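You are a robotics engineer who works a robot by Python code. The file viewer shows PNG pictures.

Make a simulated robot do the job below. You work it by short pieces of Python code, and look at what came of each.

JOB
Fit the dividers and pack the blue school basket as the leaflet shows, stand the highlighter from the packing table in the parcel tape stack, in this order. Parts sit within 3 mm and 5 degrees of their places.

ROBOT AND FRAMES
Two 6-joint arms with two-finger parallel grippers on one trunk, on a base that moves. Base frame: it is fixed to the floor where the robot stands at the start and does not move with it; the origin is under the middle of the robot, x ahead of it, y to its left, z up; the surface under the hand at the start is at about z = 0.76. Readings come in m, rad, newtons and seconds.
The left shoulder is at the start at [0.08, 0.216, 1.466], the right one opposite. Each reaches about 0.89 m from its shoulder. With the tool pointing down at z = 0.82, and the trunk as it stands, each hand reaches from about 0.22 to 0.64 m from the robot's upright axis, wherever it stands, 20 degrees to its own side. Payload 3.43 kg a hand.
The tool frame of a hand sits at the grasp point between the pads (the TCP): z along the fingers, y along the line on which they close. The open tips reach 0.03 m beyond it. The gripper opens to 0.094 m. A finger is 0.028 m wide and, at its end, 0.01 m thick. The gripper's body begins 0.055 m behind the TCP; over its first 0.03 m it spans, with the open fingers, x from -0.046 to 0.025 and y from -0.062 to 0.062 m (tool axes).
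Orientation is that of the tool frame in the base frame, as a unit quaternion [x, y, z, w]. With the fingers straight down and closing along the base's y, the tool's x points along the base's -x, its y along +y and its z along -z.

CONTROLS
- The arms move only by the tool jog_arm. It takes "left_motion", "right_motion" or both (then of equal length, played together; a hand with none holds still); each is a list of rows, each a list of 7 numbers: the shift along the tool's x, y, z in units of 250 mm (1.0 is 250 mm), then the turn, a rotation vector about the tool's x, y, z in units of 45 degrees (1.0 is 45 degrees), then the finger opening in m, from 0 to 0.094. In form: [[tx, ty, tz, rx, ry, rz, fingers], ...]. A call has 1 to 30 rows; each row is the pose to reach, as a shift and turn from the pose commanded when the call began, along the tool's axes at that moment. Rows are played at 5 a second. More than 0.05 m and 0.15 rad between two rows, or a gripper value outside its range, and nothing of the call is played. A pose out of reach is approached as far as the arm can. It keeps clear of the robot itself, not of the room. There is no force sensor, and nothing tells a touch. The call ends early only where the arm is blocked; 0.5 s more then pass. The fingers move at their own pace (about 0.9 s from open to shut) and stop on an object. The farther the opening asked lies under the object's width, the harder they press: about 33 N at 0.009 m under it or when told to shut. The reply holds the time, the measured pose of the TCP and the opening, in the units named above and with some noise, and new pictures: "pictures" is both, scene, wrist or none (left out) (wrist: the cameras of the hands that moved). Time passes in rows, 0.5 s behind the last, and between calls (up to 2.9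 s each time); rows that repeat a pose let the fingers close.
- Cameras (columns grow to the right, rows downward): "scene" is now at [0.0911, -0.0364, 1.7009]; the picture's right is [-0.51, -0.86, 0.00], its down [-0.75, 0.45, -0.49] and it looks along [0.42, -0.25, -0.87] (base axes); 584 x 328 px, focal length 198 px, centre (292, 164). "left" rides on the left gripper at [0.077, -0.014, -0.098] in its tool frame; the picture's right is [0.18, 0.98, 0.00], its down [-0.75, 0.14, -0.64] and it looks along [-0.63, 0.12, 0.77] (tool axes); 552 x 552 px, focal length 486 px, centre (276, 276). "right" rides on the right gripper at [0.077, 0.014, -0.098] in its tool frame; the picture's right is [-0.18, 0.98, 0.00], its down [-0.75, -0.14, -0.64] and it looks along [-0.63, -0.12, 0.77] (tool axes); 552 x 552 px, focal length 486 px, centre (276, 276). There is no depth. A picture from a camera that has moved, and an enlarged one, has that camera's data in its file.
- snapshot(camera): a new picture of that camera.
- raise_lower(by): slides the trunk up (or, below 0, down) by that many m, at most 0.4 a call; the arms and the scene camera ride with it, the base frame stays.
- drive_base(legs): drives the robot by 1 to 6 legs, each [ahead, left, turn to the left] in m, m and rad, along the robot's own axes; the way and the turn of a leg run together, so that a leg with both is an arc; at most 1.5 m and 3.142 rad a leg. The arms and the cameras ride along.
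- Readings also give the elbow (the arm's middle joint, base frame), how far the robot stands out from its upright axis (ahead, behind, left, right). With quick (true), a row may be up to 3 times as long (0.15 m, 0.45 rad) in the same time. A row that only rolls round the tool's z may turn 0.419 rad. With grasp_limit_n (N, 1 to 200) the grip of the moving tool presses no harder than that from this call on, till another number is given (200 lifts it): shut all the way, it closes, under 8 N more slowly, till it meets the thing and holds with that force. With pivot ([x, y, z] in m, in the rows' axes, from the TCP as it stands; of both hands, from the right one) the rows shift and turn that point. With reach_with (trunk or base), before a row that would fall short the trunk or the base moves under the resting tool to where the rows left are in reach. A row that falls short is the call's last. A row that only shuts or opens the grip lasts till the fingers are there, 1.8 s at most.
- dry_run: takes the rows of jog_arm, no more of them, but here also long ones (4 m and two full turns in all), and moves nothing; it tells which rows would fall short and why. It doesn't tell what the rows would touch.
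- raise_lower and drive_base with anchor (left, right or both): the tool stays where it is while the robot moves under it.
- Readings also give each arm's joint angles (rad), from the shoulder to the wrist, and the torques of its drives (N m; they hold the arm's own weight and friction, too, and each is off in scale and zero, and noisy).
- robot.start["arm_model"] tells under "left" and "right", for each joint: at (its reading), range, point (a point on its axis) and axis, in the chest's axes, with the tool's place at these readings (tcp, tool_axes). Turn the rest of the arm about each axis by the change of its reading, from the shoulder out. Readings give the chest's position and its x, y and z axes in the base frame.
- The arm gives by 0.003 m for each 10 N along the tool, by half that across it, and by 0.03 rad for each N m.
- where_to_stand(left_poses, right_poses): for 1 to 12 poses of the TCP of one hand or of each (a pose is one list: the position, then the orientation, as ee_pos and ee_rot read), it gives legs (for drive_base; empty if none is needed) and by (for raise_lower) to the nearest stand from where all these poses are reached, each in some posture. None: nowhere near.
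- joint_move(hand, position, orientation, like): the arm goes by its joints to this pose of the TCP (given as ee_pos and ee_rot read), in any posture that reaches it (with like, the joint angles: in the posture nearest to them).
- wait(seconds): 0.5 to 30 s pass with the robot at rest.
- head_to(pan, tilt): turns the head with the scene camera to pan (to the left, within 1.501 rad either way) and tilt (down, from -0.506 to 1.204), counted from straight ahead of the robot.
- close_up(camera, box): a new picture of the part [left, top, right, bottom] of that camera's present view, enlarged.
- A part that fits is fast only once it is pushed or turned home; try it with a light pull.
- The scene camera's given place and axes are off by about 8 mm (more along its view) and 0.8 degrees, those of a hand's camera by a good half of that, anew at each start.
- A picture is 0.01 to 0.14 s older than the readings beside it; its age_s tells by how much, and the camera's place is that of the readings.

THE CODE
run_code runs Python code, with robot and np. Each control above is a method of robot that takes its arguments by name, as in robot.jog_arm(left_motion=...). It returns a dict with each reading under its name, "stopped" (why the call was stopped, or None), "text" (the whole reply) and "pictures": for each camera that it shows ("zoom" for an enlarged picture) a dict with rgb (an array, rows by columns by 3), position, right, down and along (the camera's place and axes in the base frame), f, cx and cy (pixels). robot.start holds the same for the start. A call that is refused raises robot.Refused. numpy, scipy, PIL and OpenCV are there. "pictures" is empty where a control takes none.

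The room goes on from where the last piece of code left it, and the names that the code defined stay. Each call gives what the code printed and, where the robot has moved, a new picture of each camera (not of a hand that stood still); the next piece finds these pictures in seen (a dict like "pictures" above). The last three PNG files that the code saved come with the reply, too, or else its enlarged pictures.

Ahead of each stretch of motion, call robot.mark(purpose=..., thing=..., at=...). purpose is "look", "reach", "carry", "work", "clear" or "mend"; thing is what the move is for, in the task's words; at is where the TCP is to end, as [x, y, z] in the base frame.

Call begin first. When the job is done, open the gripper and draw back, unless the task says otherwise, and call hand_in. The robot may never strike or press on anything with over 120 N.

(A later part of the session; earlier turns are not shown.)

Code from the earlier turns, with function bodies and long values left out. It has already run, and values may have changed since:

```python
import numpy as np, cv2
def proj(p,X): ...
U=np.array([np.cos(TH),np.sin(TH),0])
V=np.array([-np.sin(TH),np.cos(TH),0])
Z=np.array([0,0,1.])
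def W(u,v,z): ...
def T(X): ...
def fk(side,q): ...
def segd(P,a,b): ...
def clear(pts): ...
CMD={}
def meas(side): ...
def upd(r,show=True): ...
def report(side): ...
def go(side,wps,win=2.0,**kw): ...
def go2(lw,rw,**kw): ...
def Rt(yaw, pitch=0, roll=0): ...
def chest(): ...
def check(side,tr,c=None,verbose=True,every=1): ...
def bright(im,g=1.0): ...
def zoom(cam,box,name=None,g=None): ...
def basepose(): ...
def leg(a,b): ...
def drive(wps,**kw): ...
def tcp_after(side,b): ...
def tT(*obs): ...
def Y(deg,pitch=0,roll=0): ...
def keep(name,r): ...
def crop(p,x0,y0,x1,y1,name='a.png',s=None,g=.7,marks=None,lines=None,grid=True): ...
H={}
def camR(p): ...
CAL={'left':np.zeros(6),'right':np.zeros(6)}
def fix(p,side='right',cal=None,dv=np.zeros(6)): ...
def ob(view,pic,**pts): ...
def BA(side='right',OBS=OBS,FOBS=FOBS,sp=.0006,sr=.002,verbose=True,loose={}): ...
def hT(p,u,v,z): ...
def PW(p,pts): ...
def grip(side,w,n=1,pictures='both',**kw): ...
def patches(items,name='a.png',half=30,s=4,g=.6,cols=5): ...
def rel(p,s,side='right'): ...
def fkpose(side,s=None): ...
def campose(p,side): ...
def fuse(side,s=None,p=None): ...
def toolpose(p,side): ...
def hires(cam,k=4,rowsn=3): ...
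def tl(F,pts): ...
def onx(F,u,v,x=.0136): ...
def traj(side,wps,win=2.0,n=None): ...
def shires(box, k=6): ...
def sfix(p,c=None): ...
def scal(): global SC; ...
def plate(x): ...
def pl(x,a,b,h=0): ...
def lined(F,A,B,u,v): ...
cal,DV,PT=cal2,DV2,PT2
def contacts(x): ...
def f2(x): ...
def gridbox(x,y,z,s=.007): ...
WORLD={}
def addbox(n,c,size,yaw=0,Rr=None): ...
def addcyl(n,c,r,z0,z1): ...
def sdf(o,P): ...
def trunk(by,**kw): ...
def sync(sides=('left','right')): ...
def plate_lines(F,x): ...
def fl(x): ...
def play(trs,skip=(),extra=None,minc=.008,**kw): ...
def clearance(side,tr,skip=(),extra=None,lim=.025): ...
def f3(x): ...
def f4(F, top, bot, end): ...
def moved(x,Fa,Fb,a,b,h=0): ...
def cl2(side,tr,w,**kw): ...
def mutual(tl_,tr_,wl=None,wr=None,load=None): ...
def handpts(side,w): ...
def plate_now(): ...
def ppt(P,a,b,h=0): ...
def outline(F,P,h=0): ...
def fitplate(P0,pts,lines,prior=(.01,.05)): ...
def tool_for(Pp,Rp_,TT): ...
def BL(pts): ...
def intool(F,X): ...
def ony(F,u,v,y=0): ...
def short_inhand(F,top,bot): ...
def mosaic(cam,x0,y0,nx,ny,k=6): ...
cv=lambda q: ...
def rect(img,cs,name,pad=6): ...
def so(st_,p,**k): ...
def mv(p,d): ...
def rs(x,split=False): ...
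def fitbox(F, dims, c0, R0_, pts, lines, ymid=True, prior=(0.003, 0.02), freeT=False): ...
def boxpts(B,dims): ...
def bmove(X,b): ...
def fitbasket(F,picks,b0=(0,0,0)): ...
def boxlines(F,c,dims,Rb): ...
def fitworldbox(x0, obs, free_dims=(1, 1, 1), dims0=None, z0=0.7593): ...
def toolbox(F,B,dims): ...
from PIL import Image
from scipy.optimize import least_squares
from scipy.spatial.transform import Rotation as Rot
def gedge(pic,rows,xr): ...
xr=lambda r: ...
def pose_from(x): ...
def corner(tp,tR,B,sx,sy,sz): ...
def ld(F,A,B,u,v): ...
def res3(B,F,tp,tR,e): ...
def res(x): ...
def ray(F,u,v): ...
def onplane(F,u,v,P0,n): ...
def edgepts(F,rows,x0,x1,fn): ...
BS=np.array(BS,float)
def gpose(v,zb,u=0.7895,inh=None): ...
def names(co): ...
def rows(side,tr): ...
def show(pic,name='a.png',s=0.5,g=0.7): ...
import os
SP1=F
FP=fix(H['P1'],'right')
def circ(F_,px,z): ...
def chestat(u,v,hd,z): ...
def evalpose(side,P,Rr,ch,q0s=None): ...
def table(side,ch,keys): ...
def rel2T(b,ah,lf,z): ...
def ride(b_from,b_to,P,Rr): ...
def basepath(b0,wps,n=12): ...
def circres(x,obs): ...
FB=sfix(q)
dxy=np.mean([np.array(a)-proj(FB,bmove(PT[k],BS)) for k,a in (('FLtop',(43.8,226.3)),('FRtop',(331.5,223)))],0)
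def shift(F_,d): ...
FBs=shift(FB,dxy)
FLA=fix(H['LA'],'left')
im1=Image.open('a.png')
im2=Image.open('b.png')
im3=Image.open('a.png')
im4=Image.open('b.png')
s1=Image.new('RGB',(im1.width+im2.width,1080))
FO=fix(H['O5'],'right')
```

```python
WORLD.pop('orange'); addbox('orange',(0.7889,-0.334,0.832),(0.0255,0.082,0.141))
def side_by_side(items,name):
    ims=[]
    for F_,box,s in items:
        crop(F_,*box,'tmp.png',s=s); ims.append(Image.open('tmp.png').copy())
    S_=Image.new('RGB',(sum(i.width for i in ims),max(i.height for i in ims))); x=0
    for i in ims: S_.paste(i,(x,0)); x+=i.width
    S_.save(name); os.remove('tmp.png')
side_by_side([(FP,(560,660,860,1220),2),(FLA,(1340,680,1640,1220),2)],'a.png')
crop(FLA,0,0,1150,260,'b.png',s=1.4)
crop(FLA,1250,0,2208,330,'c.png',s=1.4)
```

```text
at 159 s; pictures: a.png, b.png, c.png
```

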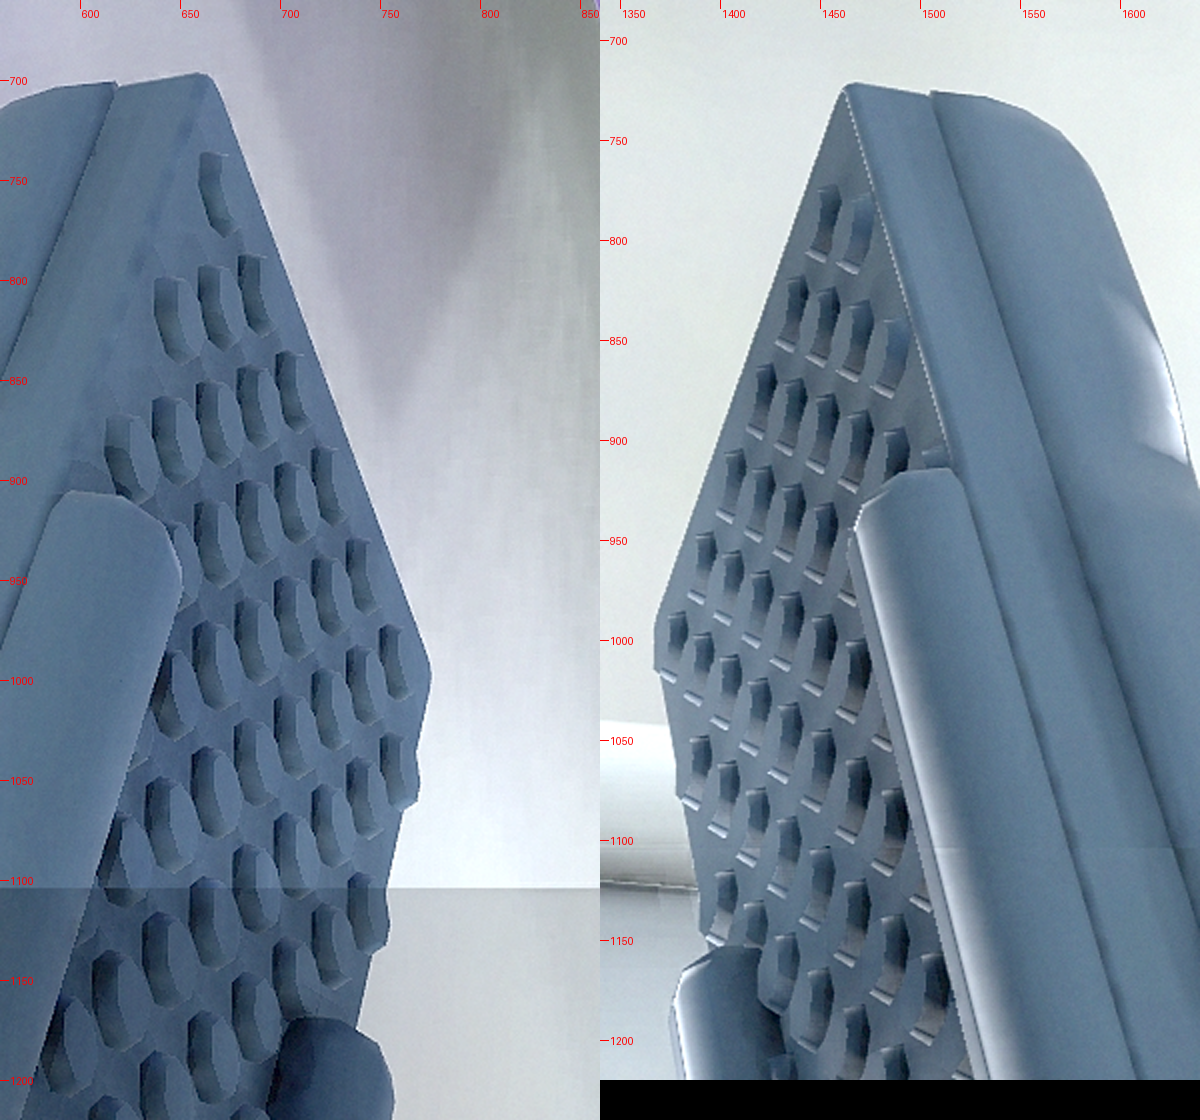

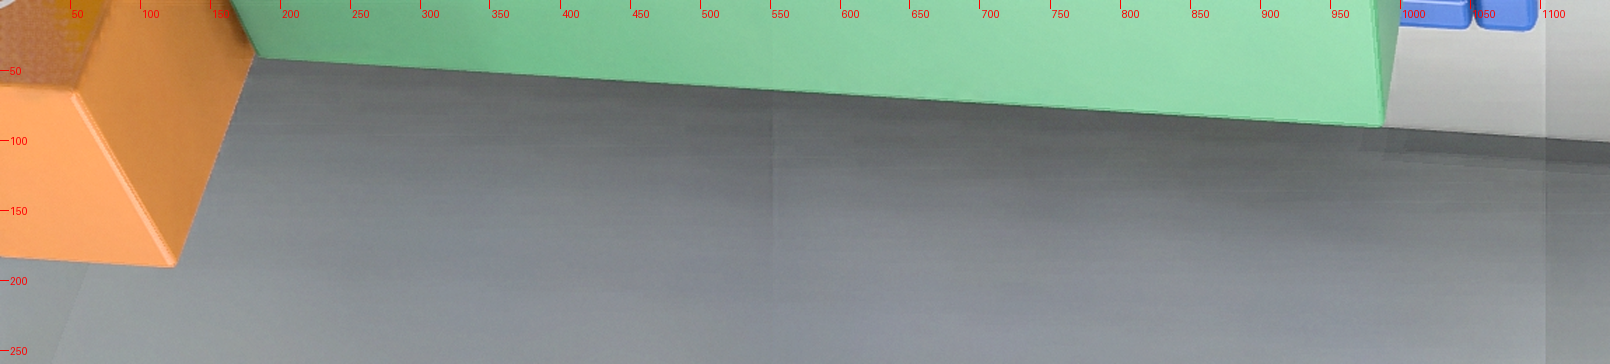

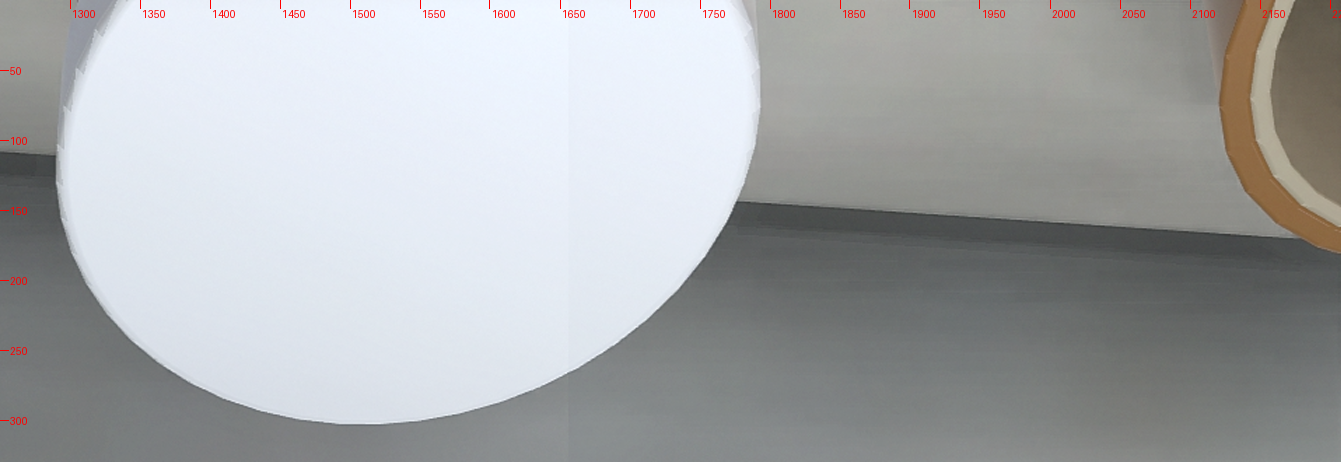

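```python
def tproj(F_,X):  # tool-frame point
    return proj(F_,F_['tp']+F_['tq'].apply(X))
print(type(FLA['tq']),T(FLA['tp']),T(H['LA']['fused'][0]))
FEAT={'f1':{'r-':(617.5,700.5),'r+':(1430,560),'l+':(1505.5,725),'l-':(750.5,594)},
      'f2':{'r-':(665,699),'r+':(1381,573),'l+':(1463,723),'l-':(795,606)},
      'f3':{'r-':(594,905),'r+':(1427,774),'l+':(1514,914),'l-':(749,790)}}
WF=[('LA',(126,190),W(0.8014,-0.2933,0.9025)),('LA',(53,64),W(0.7764,-0.2932,0.9025)),('LA',(989,90),W(0.8001,-0.1438,0.8668))]
CAL0=CAL['left'].copy()
def resL(x,verbose=False):
    cal=x[:6]; out=[]
    FL={k:fix(H[k],'left',cal=cal) for k in set(['LA']+[w_[0] for w_ in WF])}
    for i,(k,d) in enumerate(FEAT.items()):
        X=x[6+3*i:9+3*i]
        for key,px in d.items():
            F_=FP if key[0]=='r' else FL['LA']; w_=0.0497 if key[0]=='r' else 0.0501
            sg=1 if key[1]=='+' else -1
            out+=list((tproj(F_,np.array([X[0],sg*(w_/2+X[1]),X[2]]))-px)/2)
    X=np.array([x[15],x[10],x[11]])
    out+=list((tproj(FP,np.array([X[0],-(0.0497/2+X[1]),X[2]]))-(775,995))/4)+list((tproj(FL['LA'],np.array([X[0],(0.0501/2+X[1]),X[2]]))-(1367,992))/4)
    for k,px,X in WF: out+=list((proj(FL[k],X)-px)/5)
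    out+=list((cal-CAL0)/np.array([.01,.01,.01,.004,.004,.004]))
    return np.array(out)
x0=np.r_[CAL0,[0.012,0.004,0.03],[0.012,0.001,0.03],[0.012,0.001,0.003],-0.012]
print(resL(x0).round(1))
s_=least_squares(resL,x0,x_scale=0.001)
print(s_.x[:6].round(4),s_.x[6:].round(4)); print(s_.fun.round(1))
```

```text
<class 'scipy.spatial.transform._rotation.Rotation'> [ 0.6691 -0.1016  1.1101] [ 0.6691 -0.1016  1.1101]
[ 6.  10.9 -0.3 12.1 -6.1 10.3  1.1 12.1  2.1  8.3  2.4  9.4 -3.1  8.2
 -1.1  9.6 -0.1 12.7  5.1 10.8 -0.5 11.9 -3.2 12.4 -2.  -3.9  1.5 -2.7
 -0.5  0.4 -0.1  0.8  0.2  0.1  0.   0.   0.   0.   0.   0. ]
[ 0.004  -0.0012 -0.0066 -0.0001  0.0006 -0.0045] [ 0.0139  0.0041  0.0296  0.0135  0.0008  0.0298  0.0133  0.0006  0.0036
 -0.0133]
[ 0.   0.5 -0.1 -0.  -0.  -0.1  0.  -0.4 -0.2 -0.2  0.2  0.5 -0.4 -0.4
  0.1 -0.   0.1  0.6  0.  -1.1 -0.   0.3  0.1  0.3 -0.3 -0.3  0.2  0.5
 -0.5  0.  -0.1  0.4  0.5 -0.2 -0.1  0.   0.   0.3  0.1 -0.1]
at 159 s; pictures: none, as the robot has not moved
```

```python
CAL['left']=s_.x[:6].copy()
sync()
C2=W(0.6218,0.2408,0.8415)
RG2=Y(10,-42); f2=RG2.apply([0,0,1])
G2=C2+f2*0.002
for nm,(P_,R_) in {'grasp':(G2,RG2),'h1':(G2-f2*0.045,RG2),'h2':(G2+Z*0.055+U*0.005,Y(10,-34)),'h3':(G2+Z*0.06,Y(10,-30)),'h4':(G2+Z*0.055-U*0.01,Y(10,-36))}.items():
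    q_,e,mg,cl,_=evalpose('left',P_,R_,chest()); print(nm,'err %.0f mg %.2f cl %.3f'%(e*1000,mg,cl),q_.round(2))
HV2=G2+Z*0.058+U*0.002; RH2=Y(10,-33)
lw=[(W(0.665,0.10,1.04),Y(5,5),0.05,0.04,0.12),(HV2+Z*0.03+U*0.008-V*0.012,Y(10,-25),0.05,0.035,0.11),(HV2,RH2,0.05,0.02,0.08)]
trL=traj('left',lw)
play({'left':trL},dry=True)
```

```text
grasp err 5 mg 0.18 cl 0.158 [ 1.33  0.71  0.    0.22 -0.19 -1.63 -0.23]
h1 err 5 mg 0.18 cl 0.189 [ 1.32  0.78  0.    0.22 -0.18 -1.7  -0.23]
h2 err 0 mg 0.01 cl 0.104 [ 1.34  0.4   0.    1.03 -0.18 -2.   -0.33]
h3 err 0 mg 0.01 cl 0.095 [ 1.35  0.34  0.    1.17 -0.17 -2.   -0.35]
h4 err 5 mg 0.00 cl 0.098 [ 1.35  0.39  0.    1.02 -0.2  -2.01 -0.34]
left 15 rows; near: {}
15 rows; DRY: left hand would fall short: row 7, 8, 9, 10, 11, 12, 13, 14, 15 (row 7: joint 5 at its end (1 is at the shoulder); short by 0.035 m and 0.087 rad; another posture of the arm reaches the last pose; with reach_with the robot looks for a place from which the rows are in reach)
left rows 15 ik err 22.2 mm, joint margin 0.00, arm axis-leaflet 0.096 qmin [ 0.46 -0.02  0.    1.08 -0.18 -2.01 -0.34] qmax [ 1.35  0.38  0.    2.32  0.02 -1.85  0.19]
at 159 s; pictures: scene
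```

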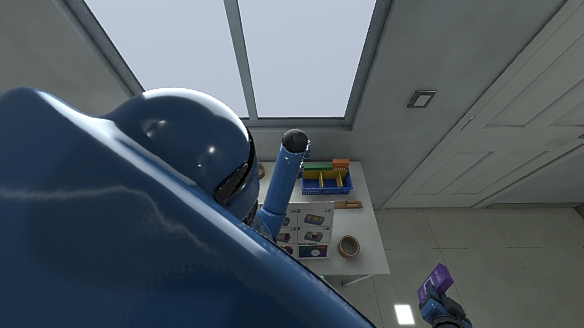

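```python
ch=chest()
for L_ in (33,35,37,38,40):
    R_=Y(10,-L_); q_,e,mg,cl,_=evalpose('left',C2+R_.apply([0,0,0.002]),R_,ch)
    s='L %d grasp err %.0f elbow %.2f wrist %.2f |'%(L_,e*1000,q_[3],q_[5])
    for z in (1.465,1.49,1.505):
        c_=list(ch);c_[2]=z
        q_,e,mg,cl,_=evalpose('left',W(0.681,-0.368,0.885),Y(0,90-L_),c_); s+=' z%.3f err %.0f el %.2f cl %.3f'%(z,e*1000,q_[3],cl)
    print(s)
# largest back-lean as a function of height over the corner
for dz in (0.02,0.04,0.06,0.09,0.12,0.16,0.2):
    best=None
    for L_ in range(44,-30,-2):
        q_,e,mg,cl,_=evalpose('left',C2+Z*dz,Y(10,-L_),ch)
        if e<0.0005 and q_[5]>-1.93 and q_[3]>0.4: best=(L_,q_.round(2),round(cl,3));break
    print(dz,best)
```

```text
L 33 grasp err 0 elbow 0.76 wrist -1.77 | z1.465 err 0 el 0.83 cl 0.063 z1.490 err 0 el 0.62 cl 0.072 z1.505 err 0 el 0.38 cl 0.082
L 35 grasp err 0 elbow 0.68 wrist -1.76 | z1.465 err 0 el 0.86 cl 0.062 z1.490 err 0 el 0.66 cl 0.071 z1.505 err 0 el 0.47 cl 0.079
L 37 grasp err 0 elbow 0.58 wrist -1.75 | z1.465 err 0 el 0.88 cl 0.062 z1.490 err 0 el 0.70 cl 0.071 z1.505 err 0 el 0.53 cl 0.078
L 38 grasp err 0 elbow 0.52 wrist -1.73 | z1.465 err 0 el 0.89 cl 0.061 z1.490 err 0 el 0.71 cl 0.070 z1.505 err 0 el 0.56 cl 0.078
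L 40 grasp err 0 elbow 0.32 wrist -1.66 | z1.465 err 0 el 0.92 cl 0.061 z1.490 err 0 el 0.74 cl 0.071 z1.505 err 0 el 0.60 cl 0.078
0.02 (42, array([ 1.33,  0.6 ,  0.  ,  0.52, -0.2 , -1.82, -0.27]), np.float64(0.136))
0.04 (28, array([ 1.36,  0.33,  0.  ,  1.13, -0.16, -1.92, -0.34]), np.float64(0.089))
0.06 (20, array([ 1.38,  0.24,  0.  ,  1.36, -0.12, -1.93, -0.36]), np.float64(0.087))
0.09 (10, array([ 1.4 ,  0.14,  0.  ,  1.61, -0.07, -1.92, -0.38]), np.float64(0.096))
0.12 (2, array([ 1.43,  0.08,  0.  ,  1.79, -0.01, -1.91, -0.39]), np.float64(0.112))
0.16 (-6, array([ 1.46,  0.04,  0.  ,  1.97,  0.05, -1.91, -0.4 ]), np.float64(0.133))
0.2 (-14, array([ 1.5 ,  0.01,  0.  ,  2.12,  0.11, -1.91, -0.41]), np.float64(0.153))
at 159 s; pictures: none, as the robot has not moved
```

```python
RG2=Y(10,-37); G2=C2+RG2.apply([0,0,0.002])
HV2=C2+Z*0.056+U*0.002; RH2=Y(10,-21)
lw=[(W(0.655,0.12,1.03),Y(5,14),0.05,0.04,0.12),(C2+Z*0.11+U*0.008-V*0.012,Y(10,-3),0.05,0.035,0.11),(HV2,RH2,0.05,0.02,0.1)]
trL=traj('left',lw)
robot.mark(purpose='reach',thing='second purple ink pad',at=[float(x) for x in G2])
r=play({'left':trL})
H['LB']=hires('left'); show(H['LB'])
```

```text
left 15 rows; near: {}
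t 162.3 stopped None base [0.0713, -0.0696, -1.225] chest z 1.4647
left T [0.6238 0.2408 0.899 ] err mm [-0.  -0.   1.5] rot err deg [-0.04  0.29  0.03] w 0.0501 q [1.372, 0.26, 0.0, 1.316, -0.126, -1.925, -0.354]
at 162 s; pictures: scene, left, a.png
```

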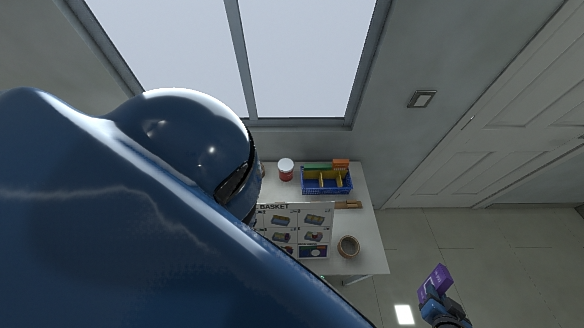

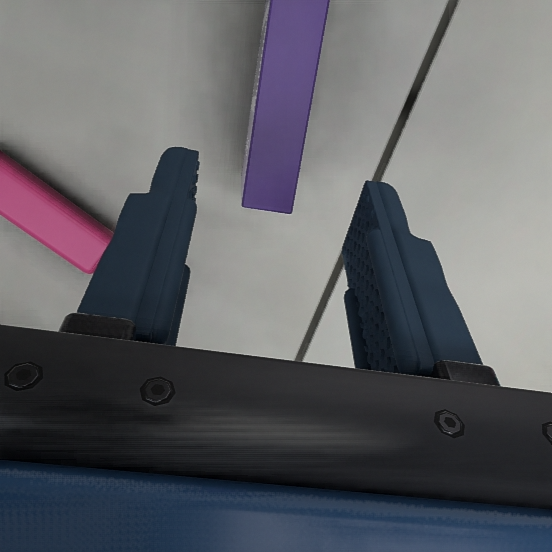

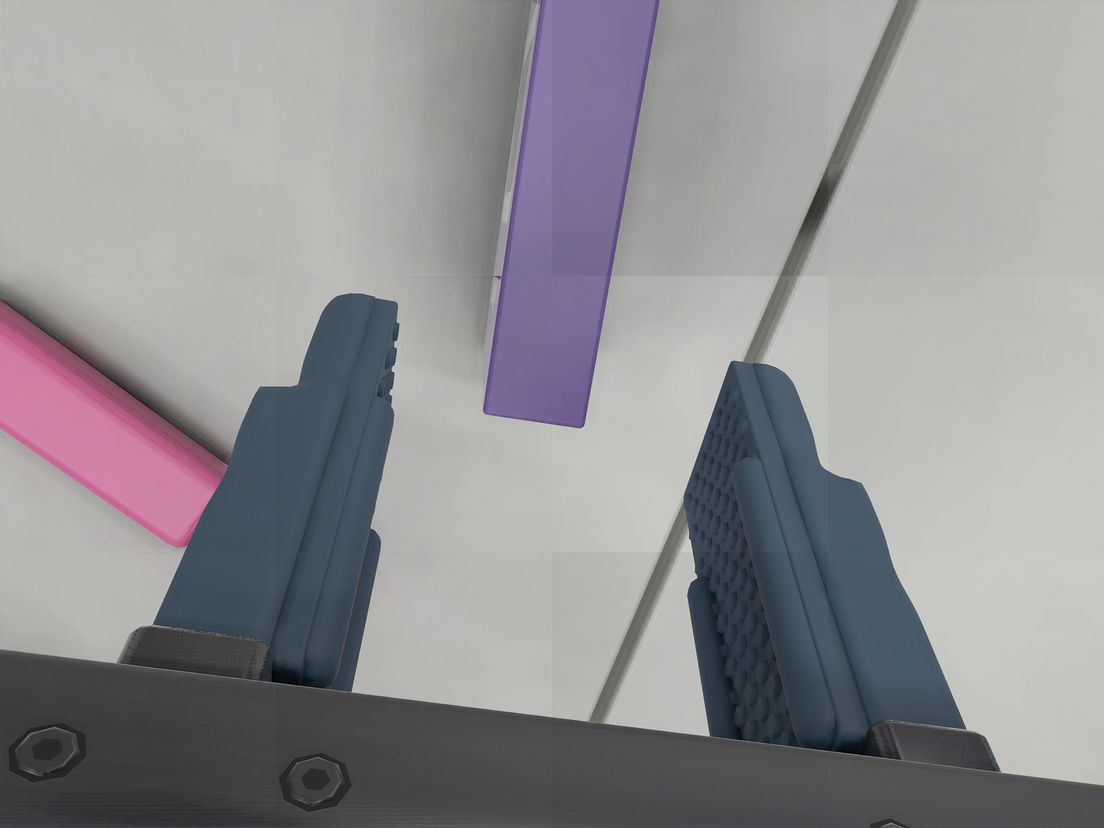

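```python
FLB=fix(H['LB'],'left')
A_=[hT(FLB,a,b,0.8415) for a,b in [(967,826),(1168,856),(1082,0),(1318,0)]]
print(np.round(A_,4))
e0=(A_[0]+A_[1])/2; d1=A_[0]-A_[2]; d2=A_[1]-A_[3]
print(e0,np.degrees(np.arctan2(d1[1],d1[0])),np.degrees(np.arctan2(d2[1],d2[0])),np.linalg.norm(A_[0]-A_[1]))
print('marker',[hT(FLB,a,b,0.774).round(4) for a,b in [(0,860),(350,1090)]],[hT(FLB,a,b,0.7593).round(4) for a,b in [(0,600),(450,920)]])
q=shires((260,150,356,204)); FB2=sfix(q); SF2=FB2
mk=[tuple(proj(FB2,bmove(PT[k],BS))) for k in ('FLtop','FRtop')];print(mk)
crop(FB2,0,0,584,328,'a.png',s=3,marks=mk)
```

```text
[[0.6228 0.2312 0.8415]
 [0.6192 0.2504 0.8415]
 [0.5536 0.2178 0.8415]
 [0.5465 0.2365 0.8415]]
[0.621  0.2408 0.8415] 10.973137920019317 10.84836427943972 0.019495195677608743
marker [array([0.6796, 0.1219, 0.774 ]), array([0.6957, 0.1697, 0.774 ])] [array([0.6511, 0.1103, 0.7593]), array([0.6735, 0.1739, 0.7593])]
[(np.float64(261.86273924495674), np.float64(224.93163548430846)), (np.float64(549.7820020639804), np.float64(221.57679355508546))]
at 162 s; pictures: a.png
```

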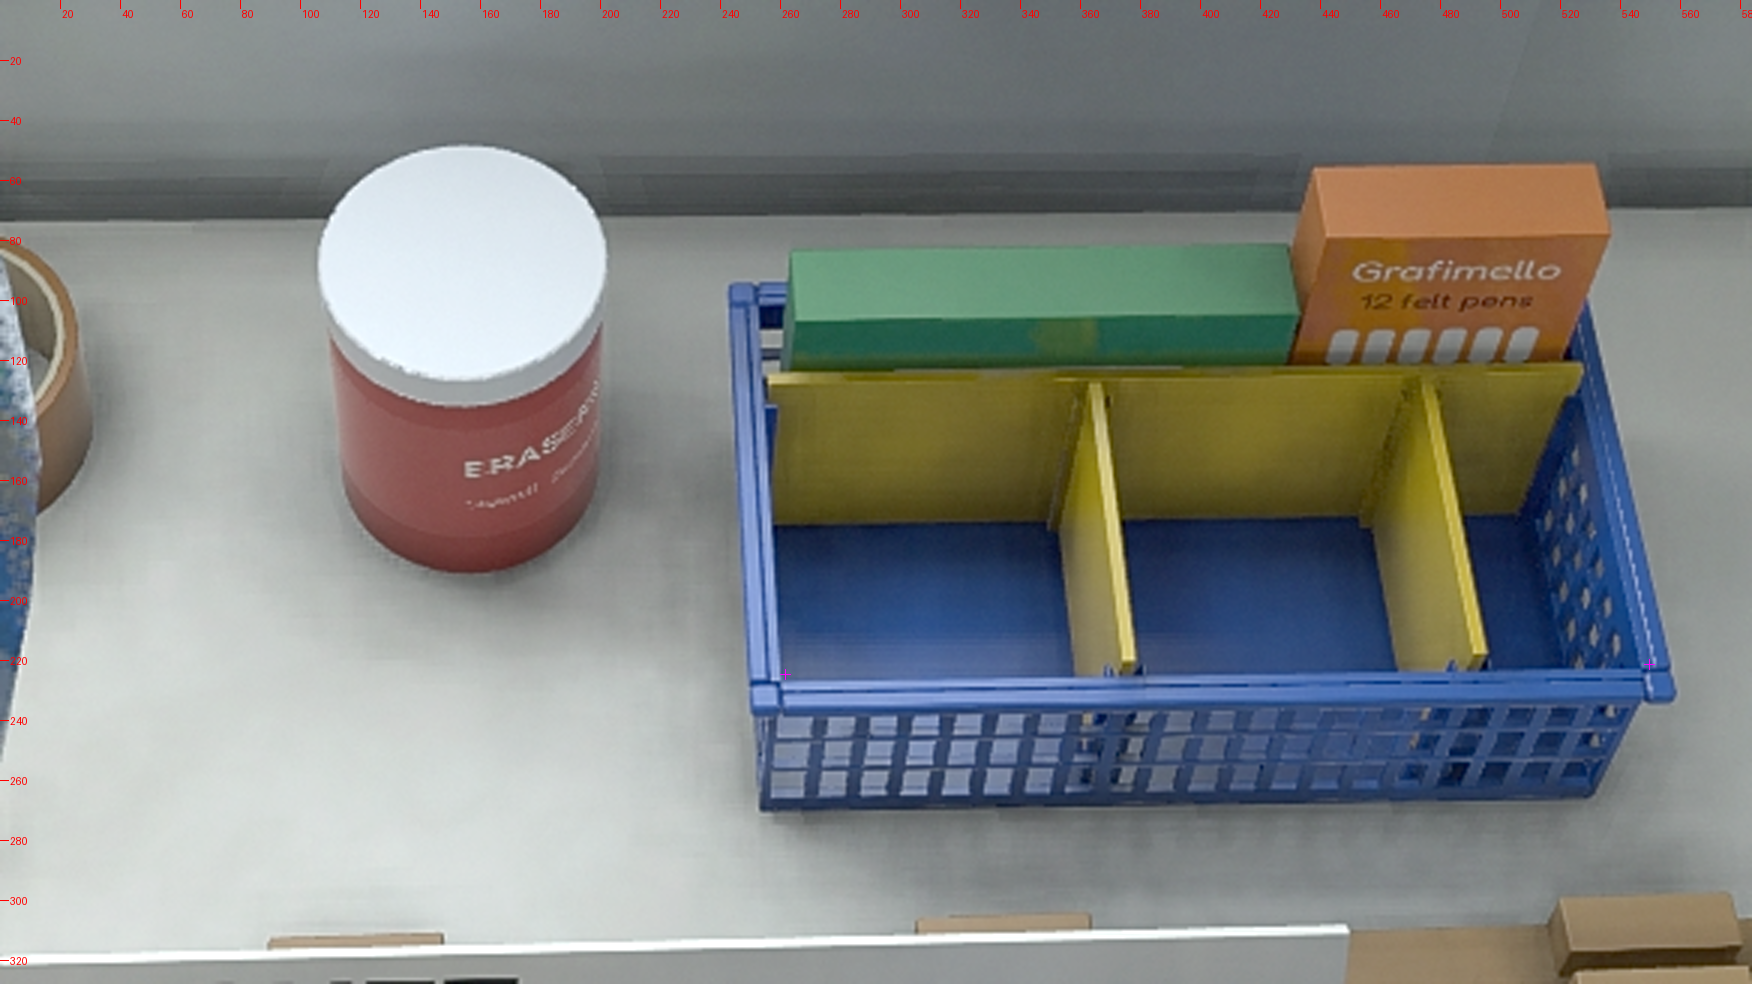

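```python
C2=W(0.621,0.2408,0.842)
RG2=Y(10.9,-37); G2=C2+RG2.apply([0,0,0.002])-Z*0.0005
trL=traj('left',[(G2+Z*0.025+U*0.003,Y(10.9,-31),0.05,0.014,0.08),(G2,RG2,0.05,0.01,0.05)])
r=play({'left':trL},skip=('purple2',),pictures='none')
H['LC']=hires('left'); FLC=fix(H['LC'],'left')
tp,tR=H['LC']['fused']
print('corner in tool',tR.inv().apply(C2-tp).round(4))
crop(FLC,500,0,1800,1656,'a.png',s=0.6,marks=[tuple(proj(FLC,W(*x))) for x in A_[:2]])
```

```text
left 7 rows; near: {}
t 163.9 stopped None base [0.0713, -0.0696, -1.225] chest z 1.4647
left T [0.6191 0.241  0.839 ] err mm [-0.7  0.5 -0.9] rot err deg [0.14 0.13 0.03] w 0.0501 q [1.346, 0.548, 0.0, 0.567, -0.176, -1.742, -0.26]
corner in tool [ 0.0002 -0.0004 -0.004 ]
at 164 s; pictures: scene, left, a.png
```

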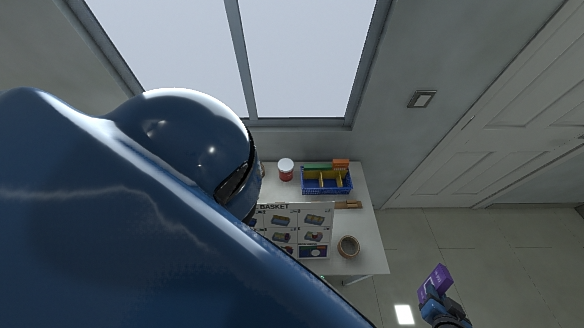

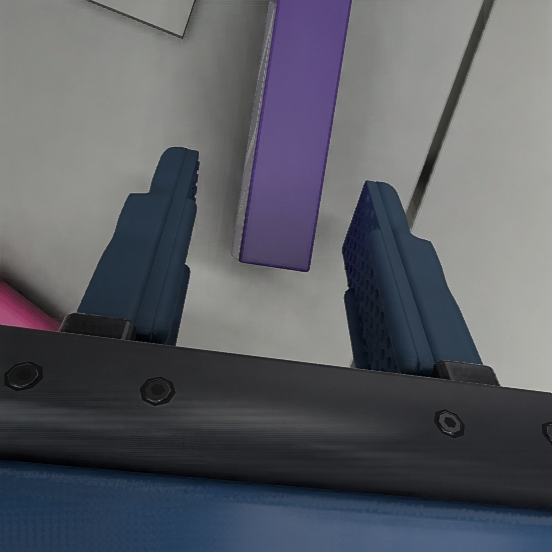

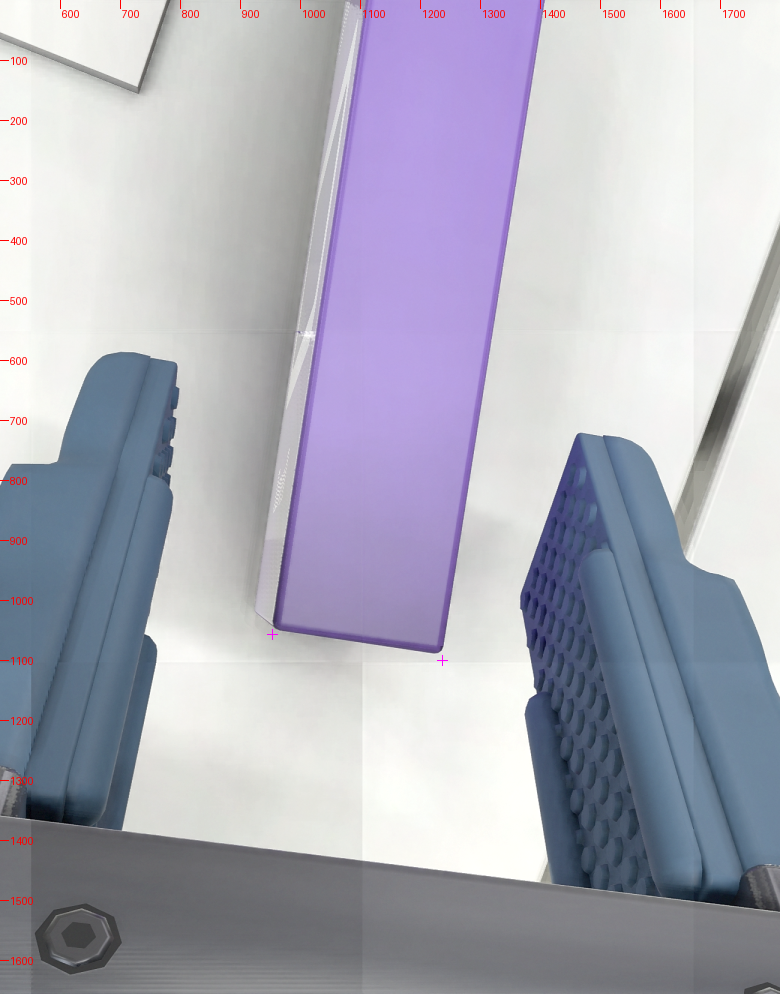

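```python
r=play({'left':[(*CMD['left'],0.0)]},skip=('purple2',),grasp_limit_n=30)
H['LD']=hires('left'); FLD=fix(H['LD'],'left')
crop(FLD,500,0,1800,1656,'a.png',s=0.6)
print(tT((FLB,967,826),(FLC,954,1046)),tT((FLB,1168,856),(FLC,1236,1088)))
print(hT(FLC,925,1020,0.7593))
```

```text
left 1 rows; near: {}
t 165.1 stopped None base [0.0713, -0.0696, -1.225] chest z 1.4647
left T [0.6205 0.2406 0.84  ] err mm [0.7 0.  0.1] rot err deg [0.17 0.03 0.03] w 0.0191 q [1.344, 0.548, 0.0, 0.569, -0.176, -1.744, -0.26]
[0.6221 0.2309 0.8456] [[-0.8, -0.2], [1.1, 0.3]]
[0.6185 0.2495 0.8451] [[-2.3, -1.3], [3.4, 1.7]]
[0.6221 0.2309 0.8456] [0.6185 0.2495 0.8451]
[0.6215 0.231  0.7593]
at 165 s; pictures: scene, left, a.png
```

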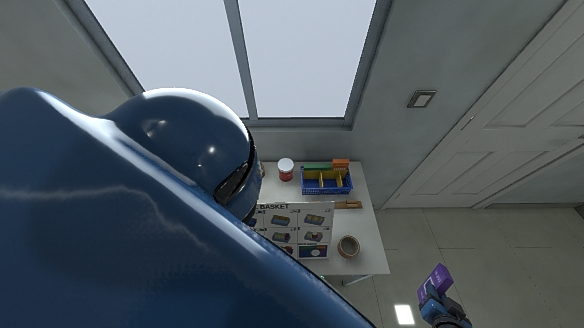

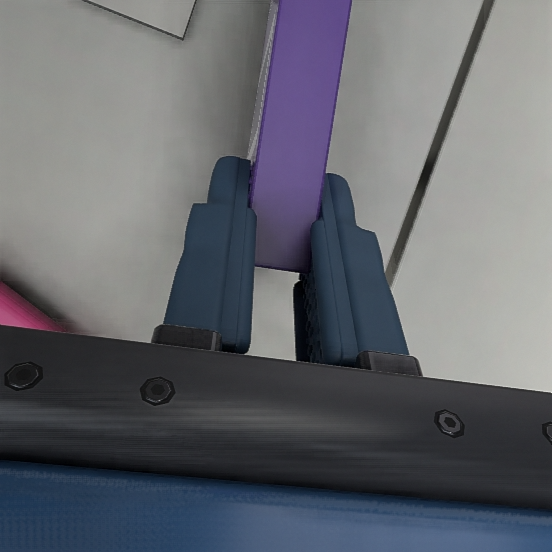

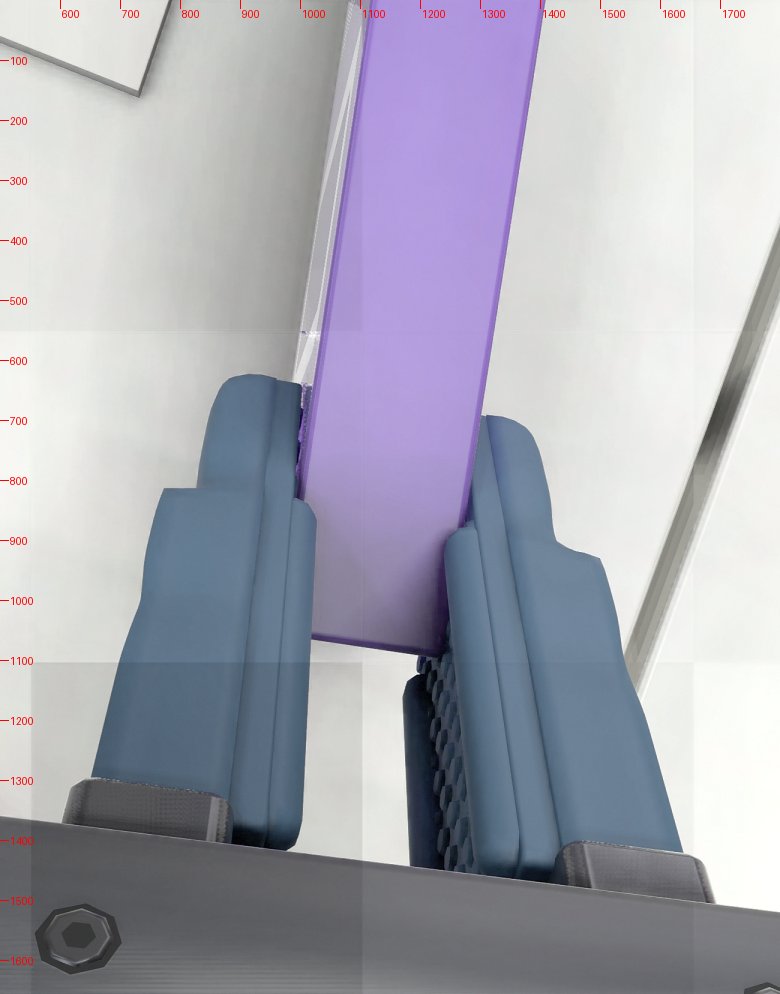

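```python
tp,tR=H['LD']['fused']
e_=[hT(FLD,a,b,0.842) for a,b in [(1020,1064),(1232,1094),(1112,0),(1407,0)]]; print(np.round(e_,4))
a_=W(np.cos(np.radians(10.9)),np.sin(np.radians(10.9)),0)
# corner on the closing mid-plane
Cw=W(*((e_[0]+e_[1])/2)); Ct=tR.inv().apply(Cw-tp); Ct[1]=0; print('corner in tool',Ct.round(4))
DP=(0.124,0.0192,0.0825)
# box frame: x along length (toward the gripped end), z up while lying
Rw=Rot.from_matrix(np.c_[a_,np.cross(Z,a_),Z]); Rin=tR.inv()*Rw
ax=Rin.apply([1,0,0]); ang=np.arctan2(ax[0],ax[2])
xb=np.array([np.sin(ang),0,np.cos(ang)]); yb=np.array([0,1.,0]); Rin=Rot.from_matrix(np.c_[xb,yb,np.cross(xb,yb)])
print(np.degrees((Rin.inv()*(tR.inv()*Rw)).as_rotvec()))
TP2=(Ct-Rin.apply([DP[0]/2,0,DP[2]/2]),Rin); LP2=boxpts(TP2,DP)
print(BS,[T(bmove(W(*x),BS)).round(4) for x in [(0.7230,-0.3505,0),(0.7229,-0.3720,0),(0.7232,-0.2867,0),(0.7239,-0.1879,0)]])
byaw=np.radians(-0.26)
ub=W(np.cos(byaw),np.sin(byaw),0)
RUP=Rot.from_matrix(np.c_[Z,np.cross(-ub,Z),-ub])
PB=T(bmove(W(0.7229,-0.3720,0),BS))
Pb_,Rb_=tool_for(W(PB[0],PB[1],0.7618+DP[0]/2),RUP,TP2)
print(T(Pb_),T(Rb_.apply([0,0,1])),np.degrees((Y(0,53).inv()*Rb_).as_rotvec()))
WORLD.pop('purple2')
print({k:T(WORLD[k][1]).round(4) for k in ('bfront','bback','bL','bR','shortA','shortB','long')})
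```

```text
[[0.6225 0.2351 0.842 ]
 [0.6196 0.2494 0.842 ]
 [0.5549 0.2176 0.842 ]
 [0.5472 0.2358 0.842 ]]
corner in tool [-0.0001  0.     -0.0033]
[-0.1421  0.0001 -0.0755]
[-0.0018  0.0039  0.0013  0.0001] [array([ 0.7213, -0.3466,  0.    ]), array([ 0.7212, -0.3681,  0.    ]), array([ 0.7214, -0.2828,  0.    ]), array([ 0.722, -0.184,  0.   ])]
[ 0.6825 -0.3679  0.8837] [ 0.797  -0.0036 -0.604 ] [0.2074 0.1575 0.1568]
{'bfront': array([ 0.6704, -0.2607,  0.797 ]), 'bback': array([ 0.8074, -0.2607,  0.797 ]), 'bL': array([ 0.7384, -0.1347,  0.797 ]), 'bR': array([ 0.7384, -0.3867,  0.797 ]), 'shortA': array([ 0.722 , -0.3353,  0.802 ]), 'shortB': array([ 0.7224, -0.2371,  0.802 ]), 'long': array([ 0.7719, -0.2609,  0.802 ])}
at 165 s; pictures: none, as the robot has not moved
```

```python
for k in ('bfront','bback','bL','bR','shortA','shortB','long'):
    o=WORLD[k]; WORLD[k]=(o[0],o[1]+V*0.0024,o[2],o[3])
WORLD.pop('jar'); addcyl('jar',(0.794,-0.046),0.0435,0.7593,0.875)
addbox('fin1',(0.48,0.095,0.85),(0.11,0.006,0.18)); addbox('fin2',(0.48,-0.155,0.85),(0.11,0.006,0.18))
HB=Pb_+Z*0.092
c_=list(chest()); c_[2]+=0.038
P0_,R0_=CMD['left']; CMD0=CMD['left']
CMD['left']=(P0_+Z*0.038,R0_)
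lw=[(W(0.640,0.238,0.945),Y(10,-14),0.0,0.025,0.11),(W(0.675,0.18,1.02),Y(8,12),0.0,0.035,0.11),(W(0.695,0.0,1.045),Y(3,30),0.0,0.042,0.11),(W(0.69,-0.26,1.02),Y(0,45),0.0,0.042,0.11),(HB+Z*0.014+V*0.012,Rb_,0.0,0.03,0.08),(HB,Rb_,0.0,0.012)]
trL=traj('left',lw)
clearance('left',trL,extra=LP2,lim=0.05); check('left',trL,c=c_)
CMD['left']=CMD0
```

```text
left 26 rows; near: {'load-orange': (13.7, 25), 'load-long': (13.7, 25), 'body-leaflet': (18.8, 19), 'load-bR': (19.5, 25), 'load-bfront': (19.9, 25), 'load-shortA': (25.1, 23), 'load-green': (25.5, 20), 'load-jar': (31.7, 14), 'load-table': (39.8, 0), 'load-bback': (44.8, 25), 'load-shortB': (46.2, 19)}
left rows 26 ik err 0.0 mm, joint margin 0.13, arm axis-leaflet 0.110 qmin [-0.22 -0.16  0.    0.7  -0.9  -1.88 -0.33] qmax [ 1.36  0.49  0.    2.1   0.05 -1.12  1.35]
at 165 s; pictures: none, as the robot has not moved
```

```python
robot.mark(purpose='carry',thing='second purple ink pad into the right-hand compartment',at=[float(x) for x in Pb_])
r=trunk(0.038)
print(T(CMD['left'][0]),T(CMD['right'][0]),chest())
H['LE']=hires('left'); FLE=fix(H['LE'],'left'); crop(FLE,500,0,1800,1656,'a.png',s=0.6)
lw=[(W(0.640,0.238,0.945),Y(10,-14),0.0,0.025,0.11),(W(0.678,0.18,1.025),Y(8,12),0.0,0.035,0.11),(W(0.70,0.0,1.05),Y(3,28),0.0,0.042,0.11),(W(0.70,-0.27,1.035),Y(0,39),0.0,0.042,0.11),(HB+Z*0.02+V*0.012,Rb_,0.0,0.03,0.08),(HB,Rb_,0.0,0.012)]
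trL=traj('left',lw)
play({'left':trL},extra=LP2,dry=True)
```

```text
t 166.2 stopped None base [0.0712, -0.0696, -1.225] chest z 1.5025
[0.6213 0.2403 0.878 ] [ 0.198  -0.4764  1.0923] [0.071, -0.0717, 1.5025, np.float64(-1.224503061172962)]
left 26 rows; near: {'load-orange': (13.7, 24), 'load-long': (13.7, 25), 'load-bR': (19.5, 25), 'load-bfront': (19.9, 25)}
26 rows; DRY: every row is in reach
left rows 26 ik err 0.0 mm, joint margin 0.13, arm axis-leaflet 0.110 qmin [-0.22 -0.12  0.    0.7  -0.9  -1.88 -0.33] qmax [ 1.36  0.5   0.    2.1   0.05 -1.13  1.34]
at 166 s; pictures: scene, right, left, a.png
```

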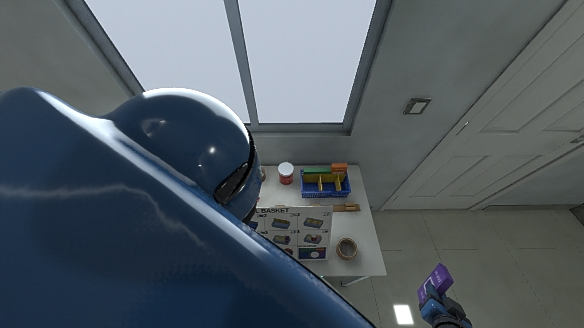

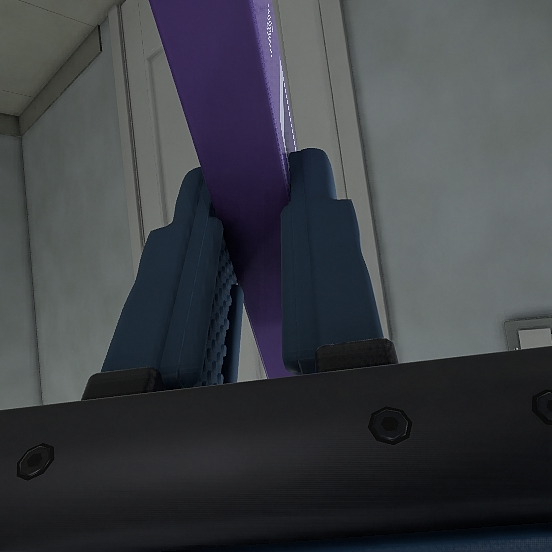

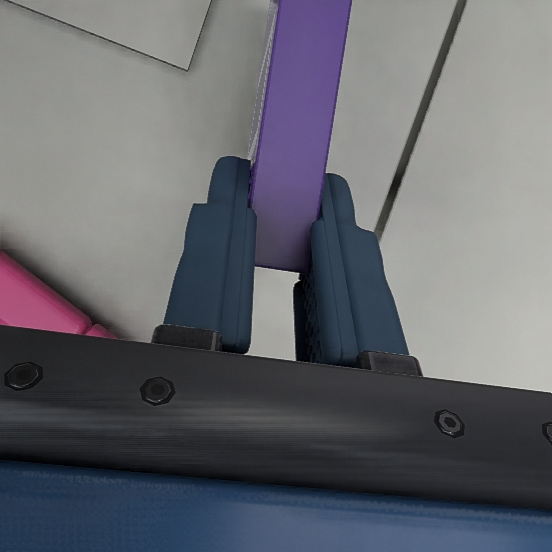

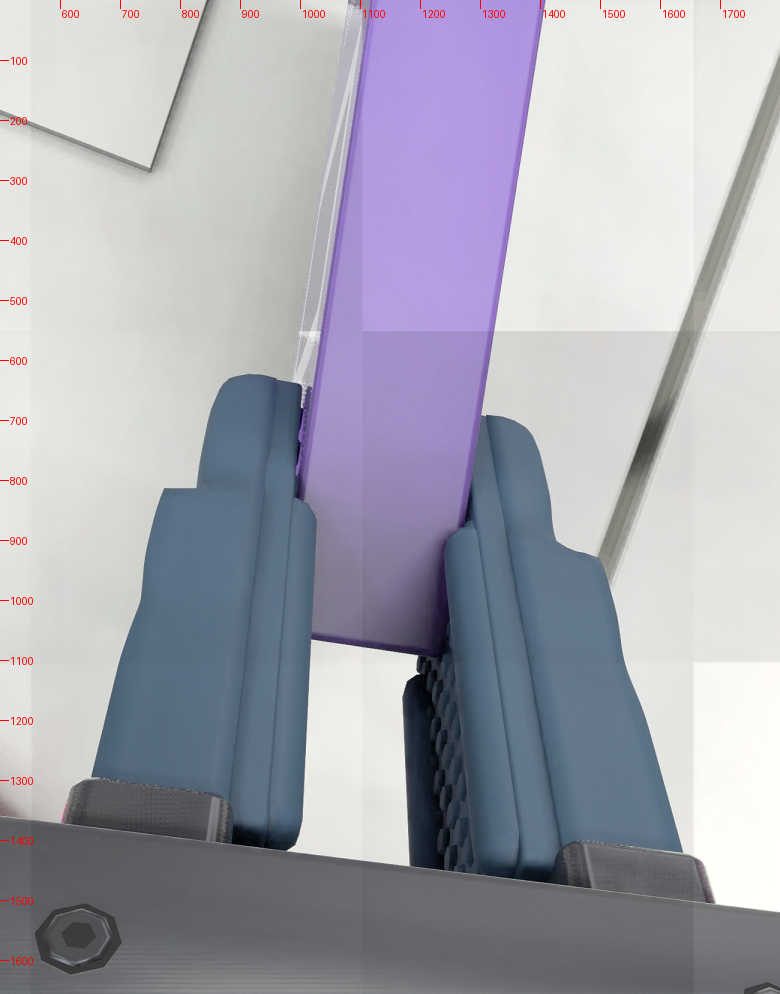

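```python
r=play({'left':trL},extra=LP2)
H['LF']=hires('left'); show(H['LF'])
tp,tR=H['LF']['fused']
def cornersB(tp,tR,B,D):
    return {(sx,sy,sz):tp+tR.apply(B[0]+B[1].apply(np.array([sx*D[0],sy*D[1],sz*D[2]])/2)) for sx in (1,-1) for sy in (1,-1) for sz in (1,-1)}
for k,X in cornersB(tp,tR,TP2,DP).items(): print(k,T(X).round(4))
q=shires((310,148,366,204)); FB3=sfix(q)
mk=[tuple(proj(FB3,bmove(PT[k],BS))) for k in ('FLtop','FRtop')];print(mk)
crop(FB3,0,0,340,328,'b.png',s=3.5,marks=mk,lines=boxlines(FB3,tp+tR.apply(TP2[0]),DP,tR*TP2[1]))
```

```text
left 26 rows; near: {'load-orange': (13.7, 24), 'load-long': (13.7, 25), 'load-bR': (19.5, 25), 'load-bfront': (19.9, 25)}
t 171.7 stopped None base [0.0713, -0.0696, -1.225] chest z 1.5025
left T [ 0.6783 -0.3688  0.9777] err mm [-4.2 -0.8  2. ] rot err deg [-0.34  0.12 -0.33] w 0.0191 q [-0.227, 0.295, 0.0, 1.189, -0.89, -1.129, 1.339]
(1, 1, 1) [ 0.6764 -0.3589  0.98  ]
(1, 1, -1) [ 0.7589 -0.3597  0.9799]
(1, -1, 1) [ 0.6762 -0.3781  0.9801]
(1, -1, -1) [ 0.7587 -0.3789  0.98  ]
(-1, 1, 1) [ 0.6763 -0.3597  0.856 ]
(-1, 1, -1) [ 0.7588 -0.3605  0.8559]
(-1, -1, 1) [ 0.6761 -0.3789  0.8561]
(-1, -1, -1) [ 0.7586 -0.3797  0.856 ]
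[(np.float64(-40.333611375607234), np.float64(258.0057263913743)), (np.float64(239.29498790760738), np.float64(254.67022615589244))]
at 172 s; pictures: scene, left, a.png, b.png
```

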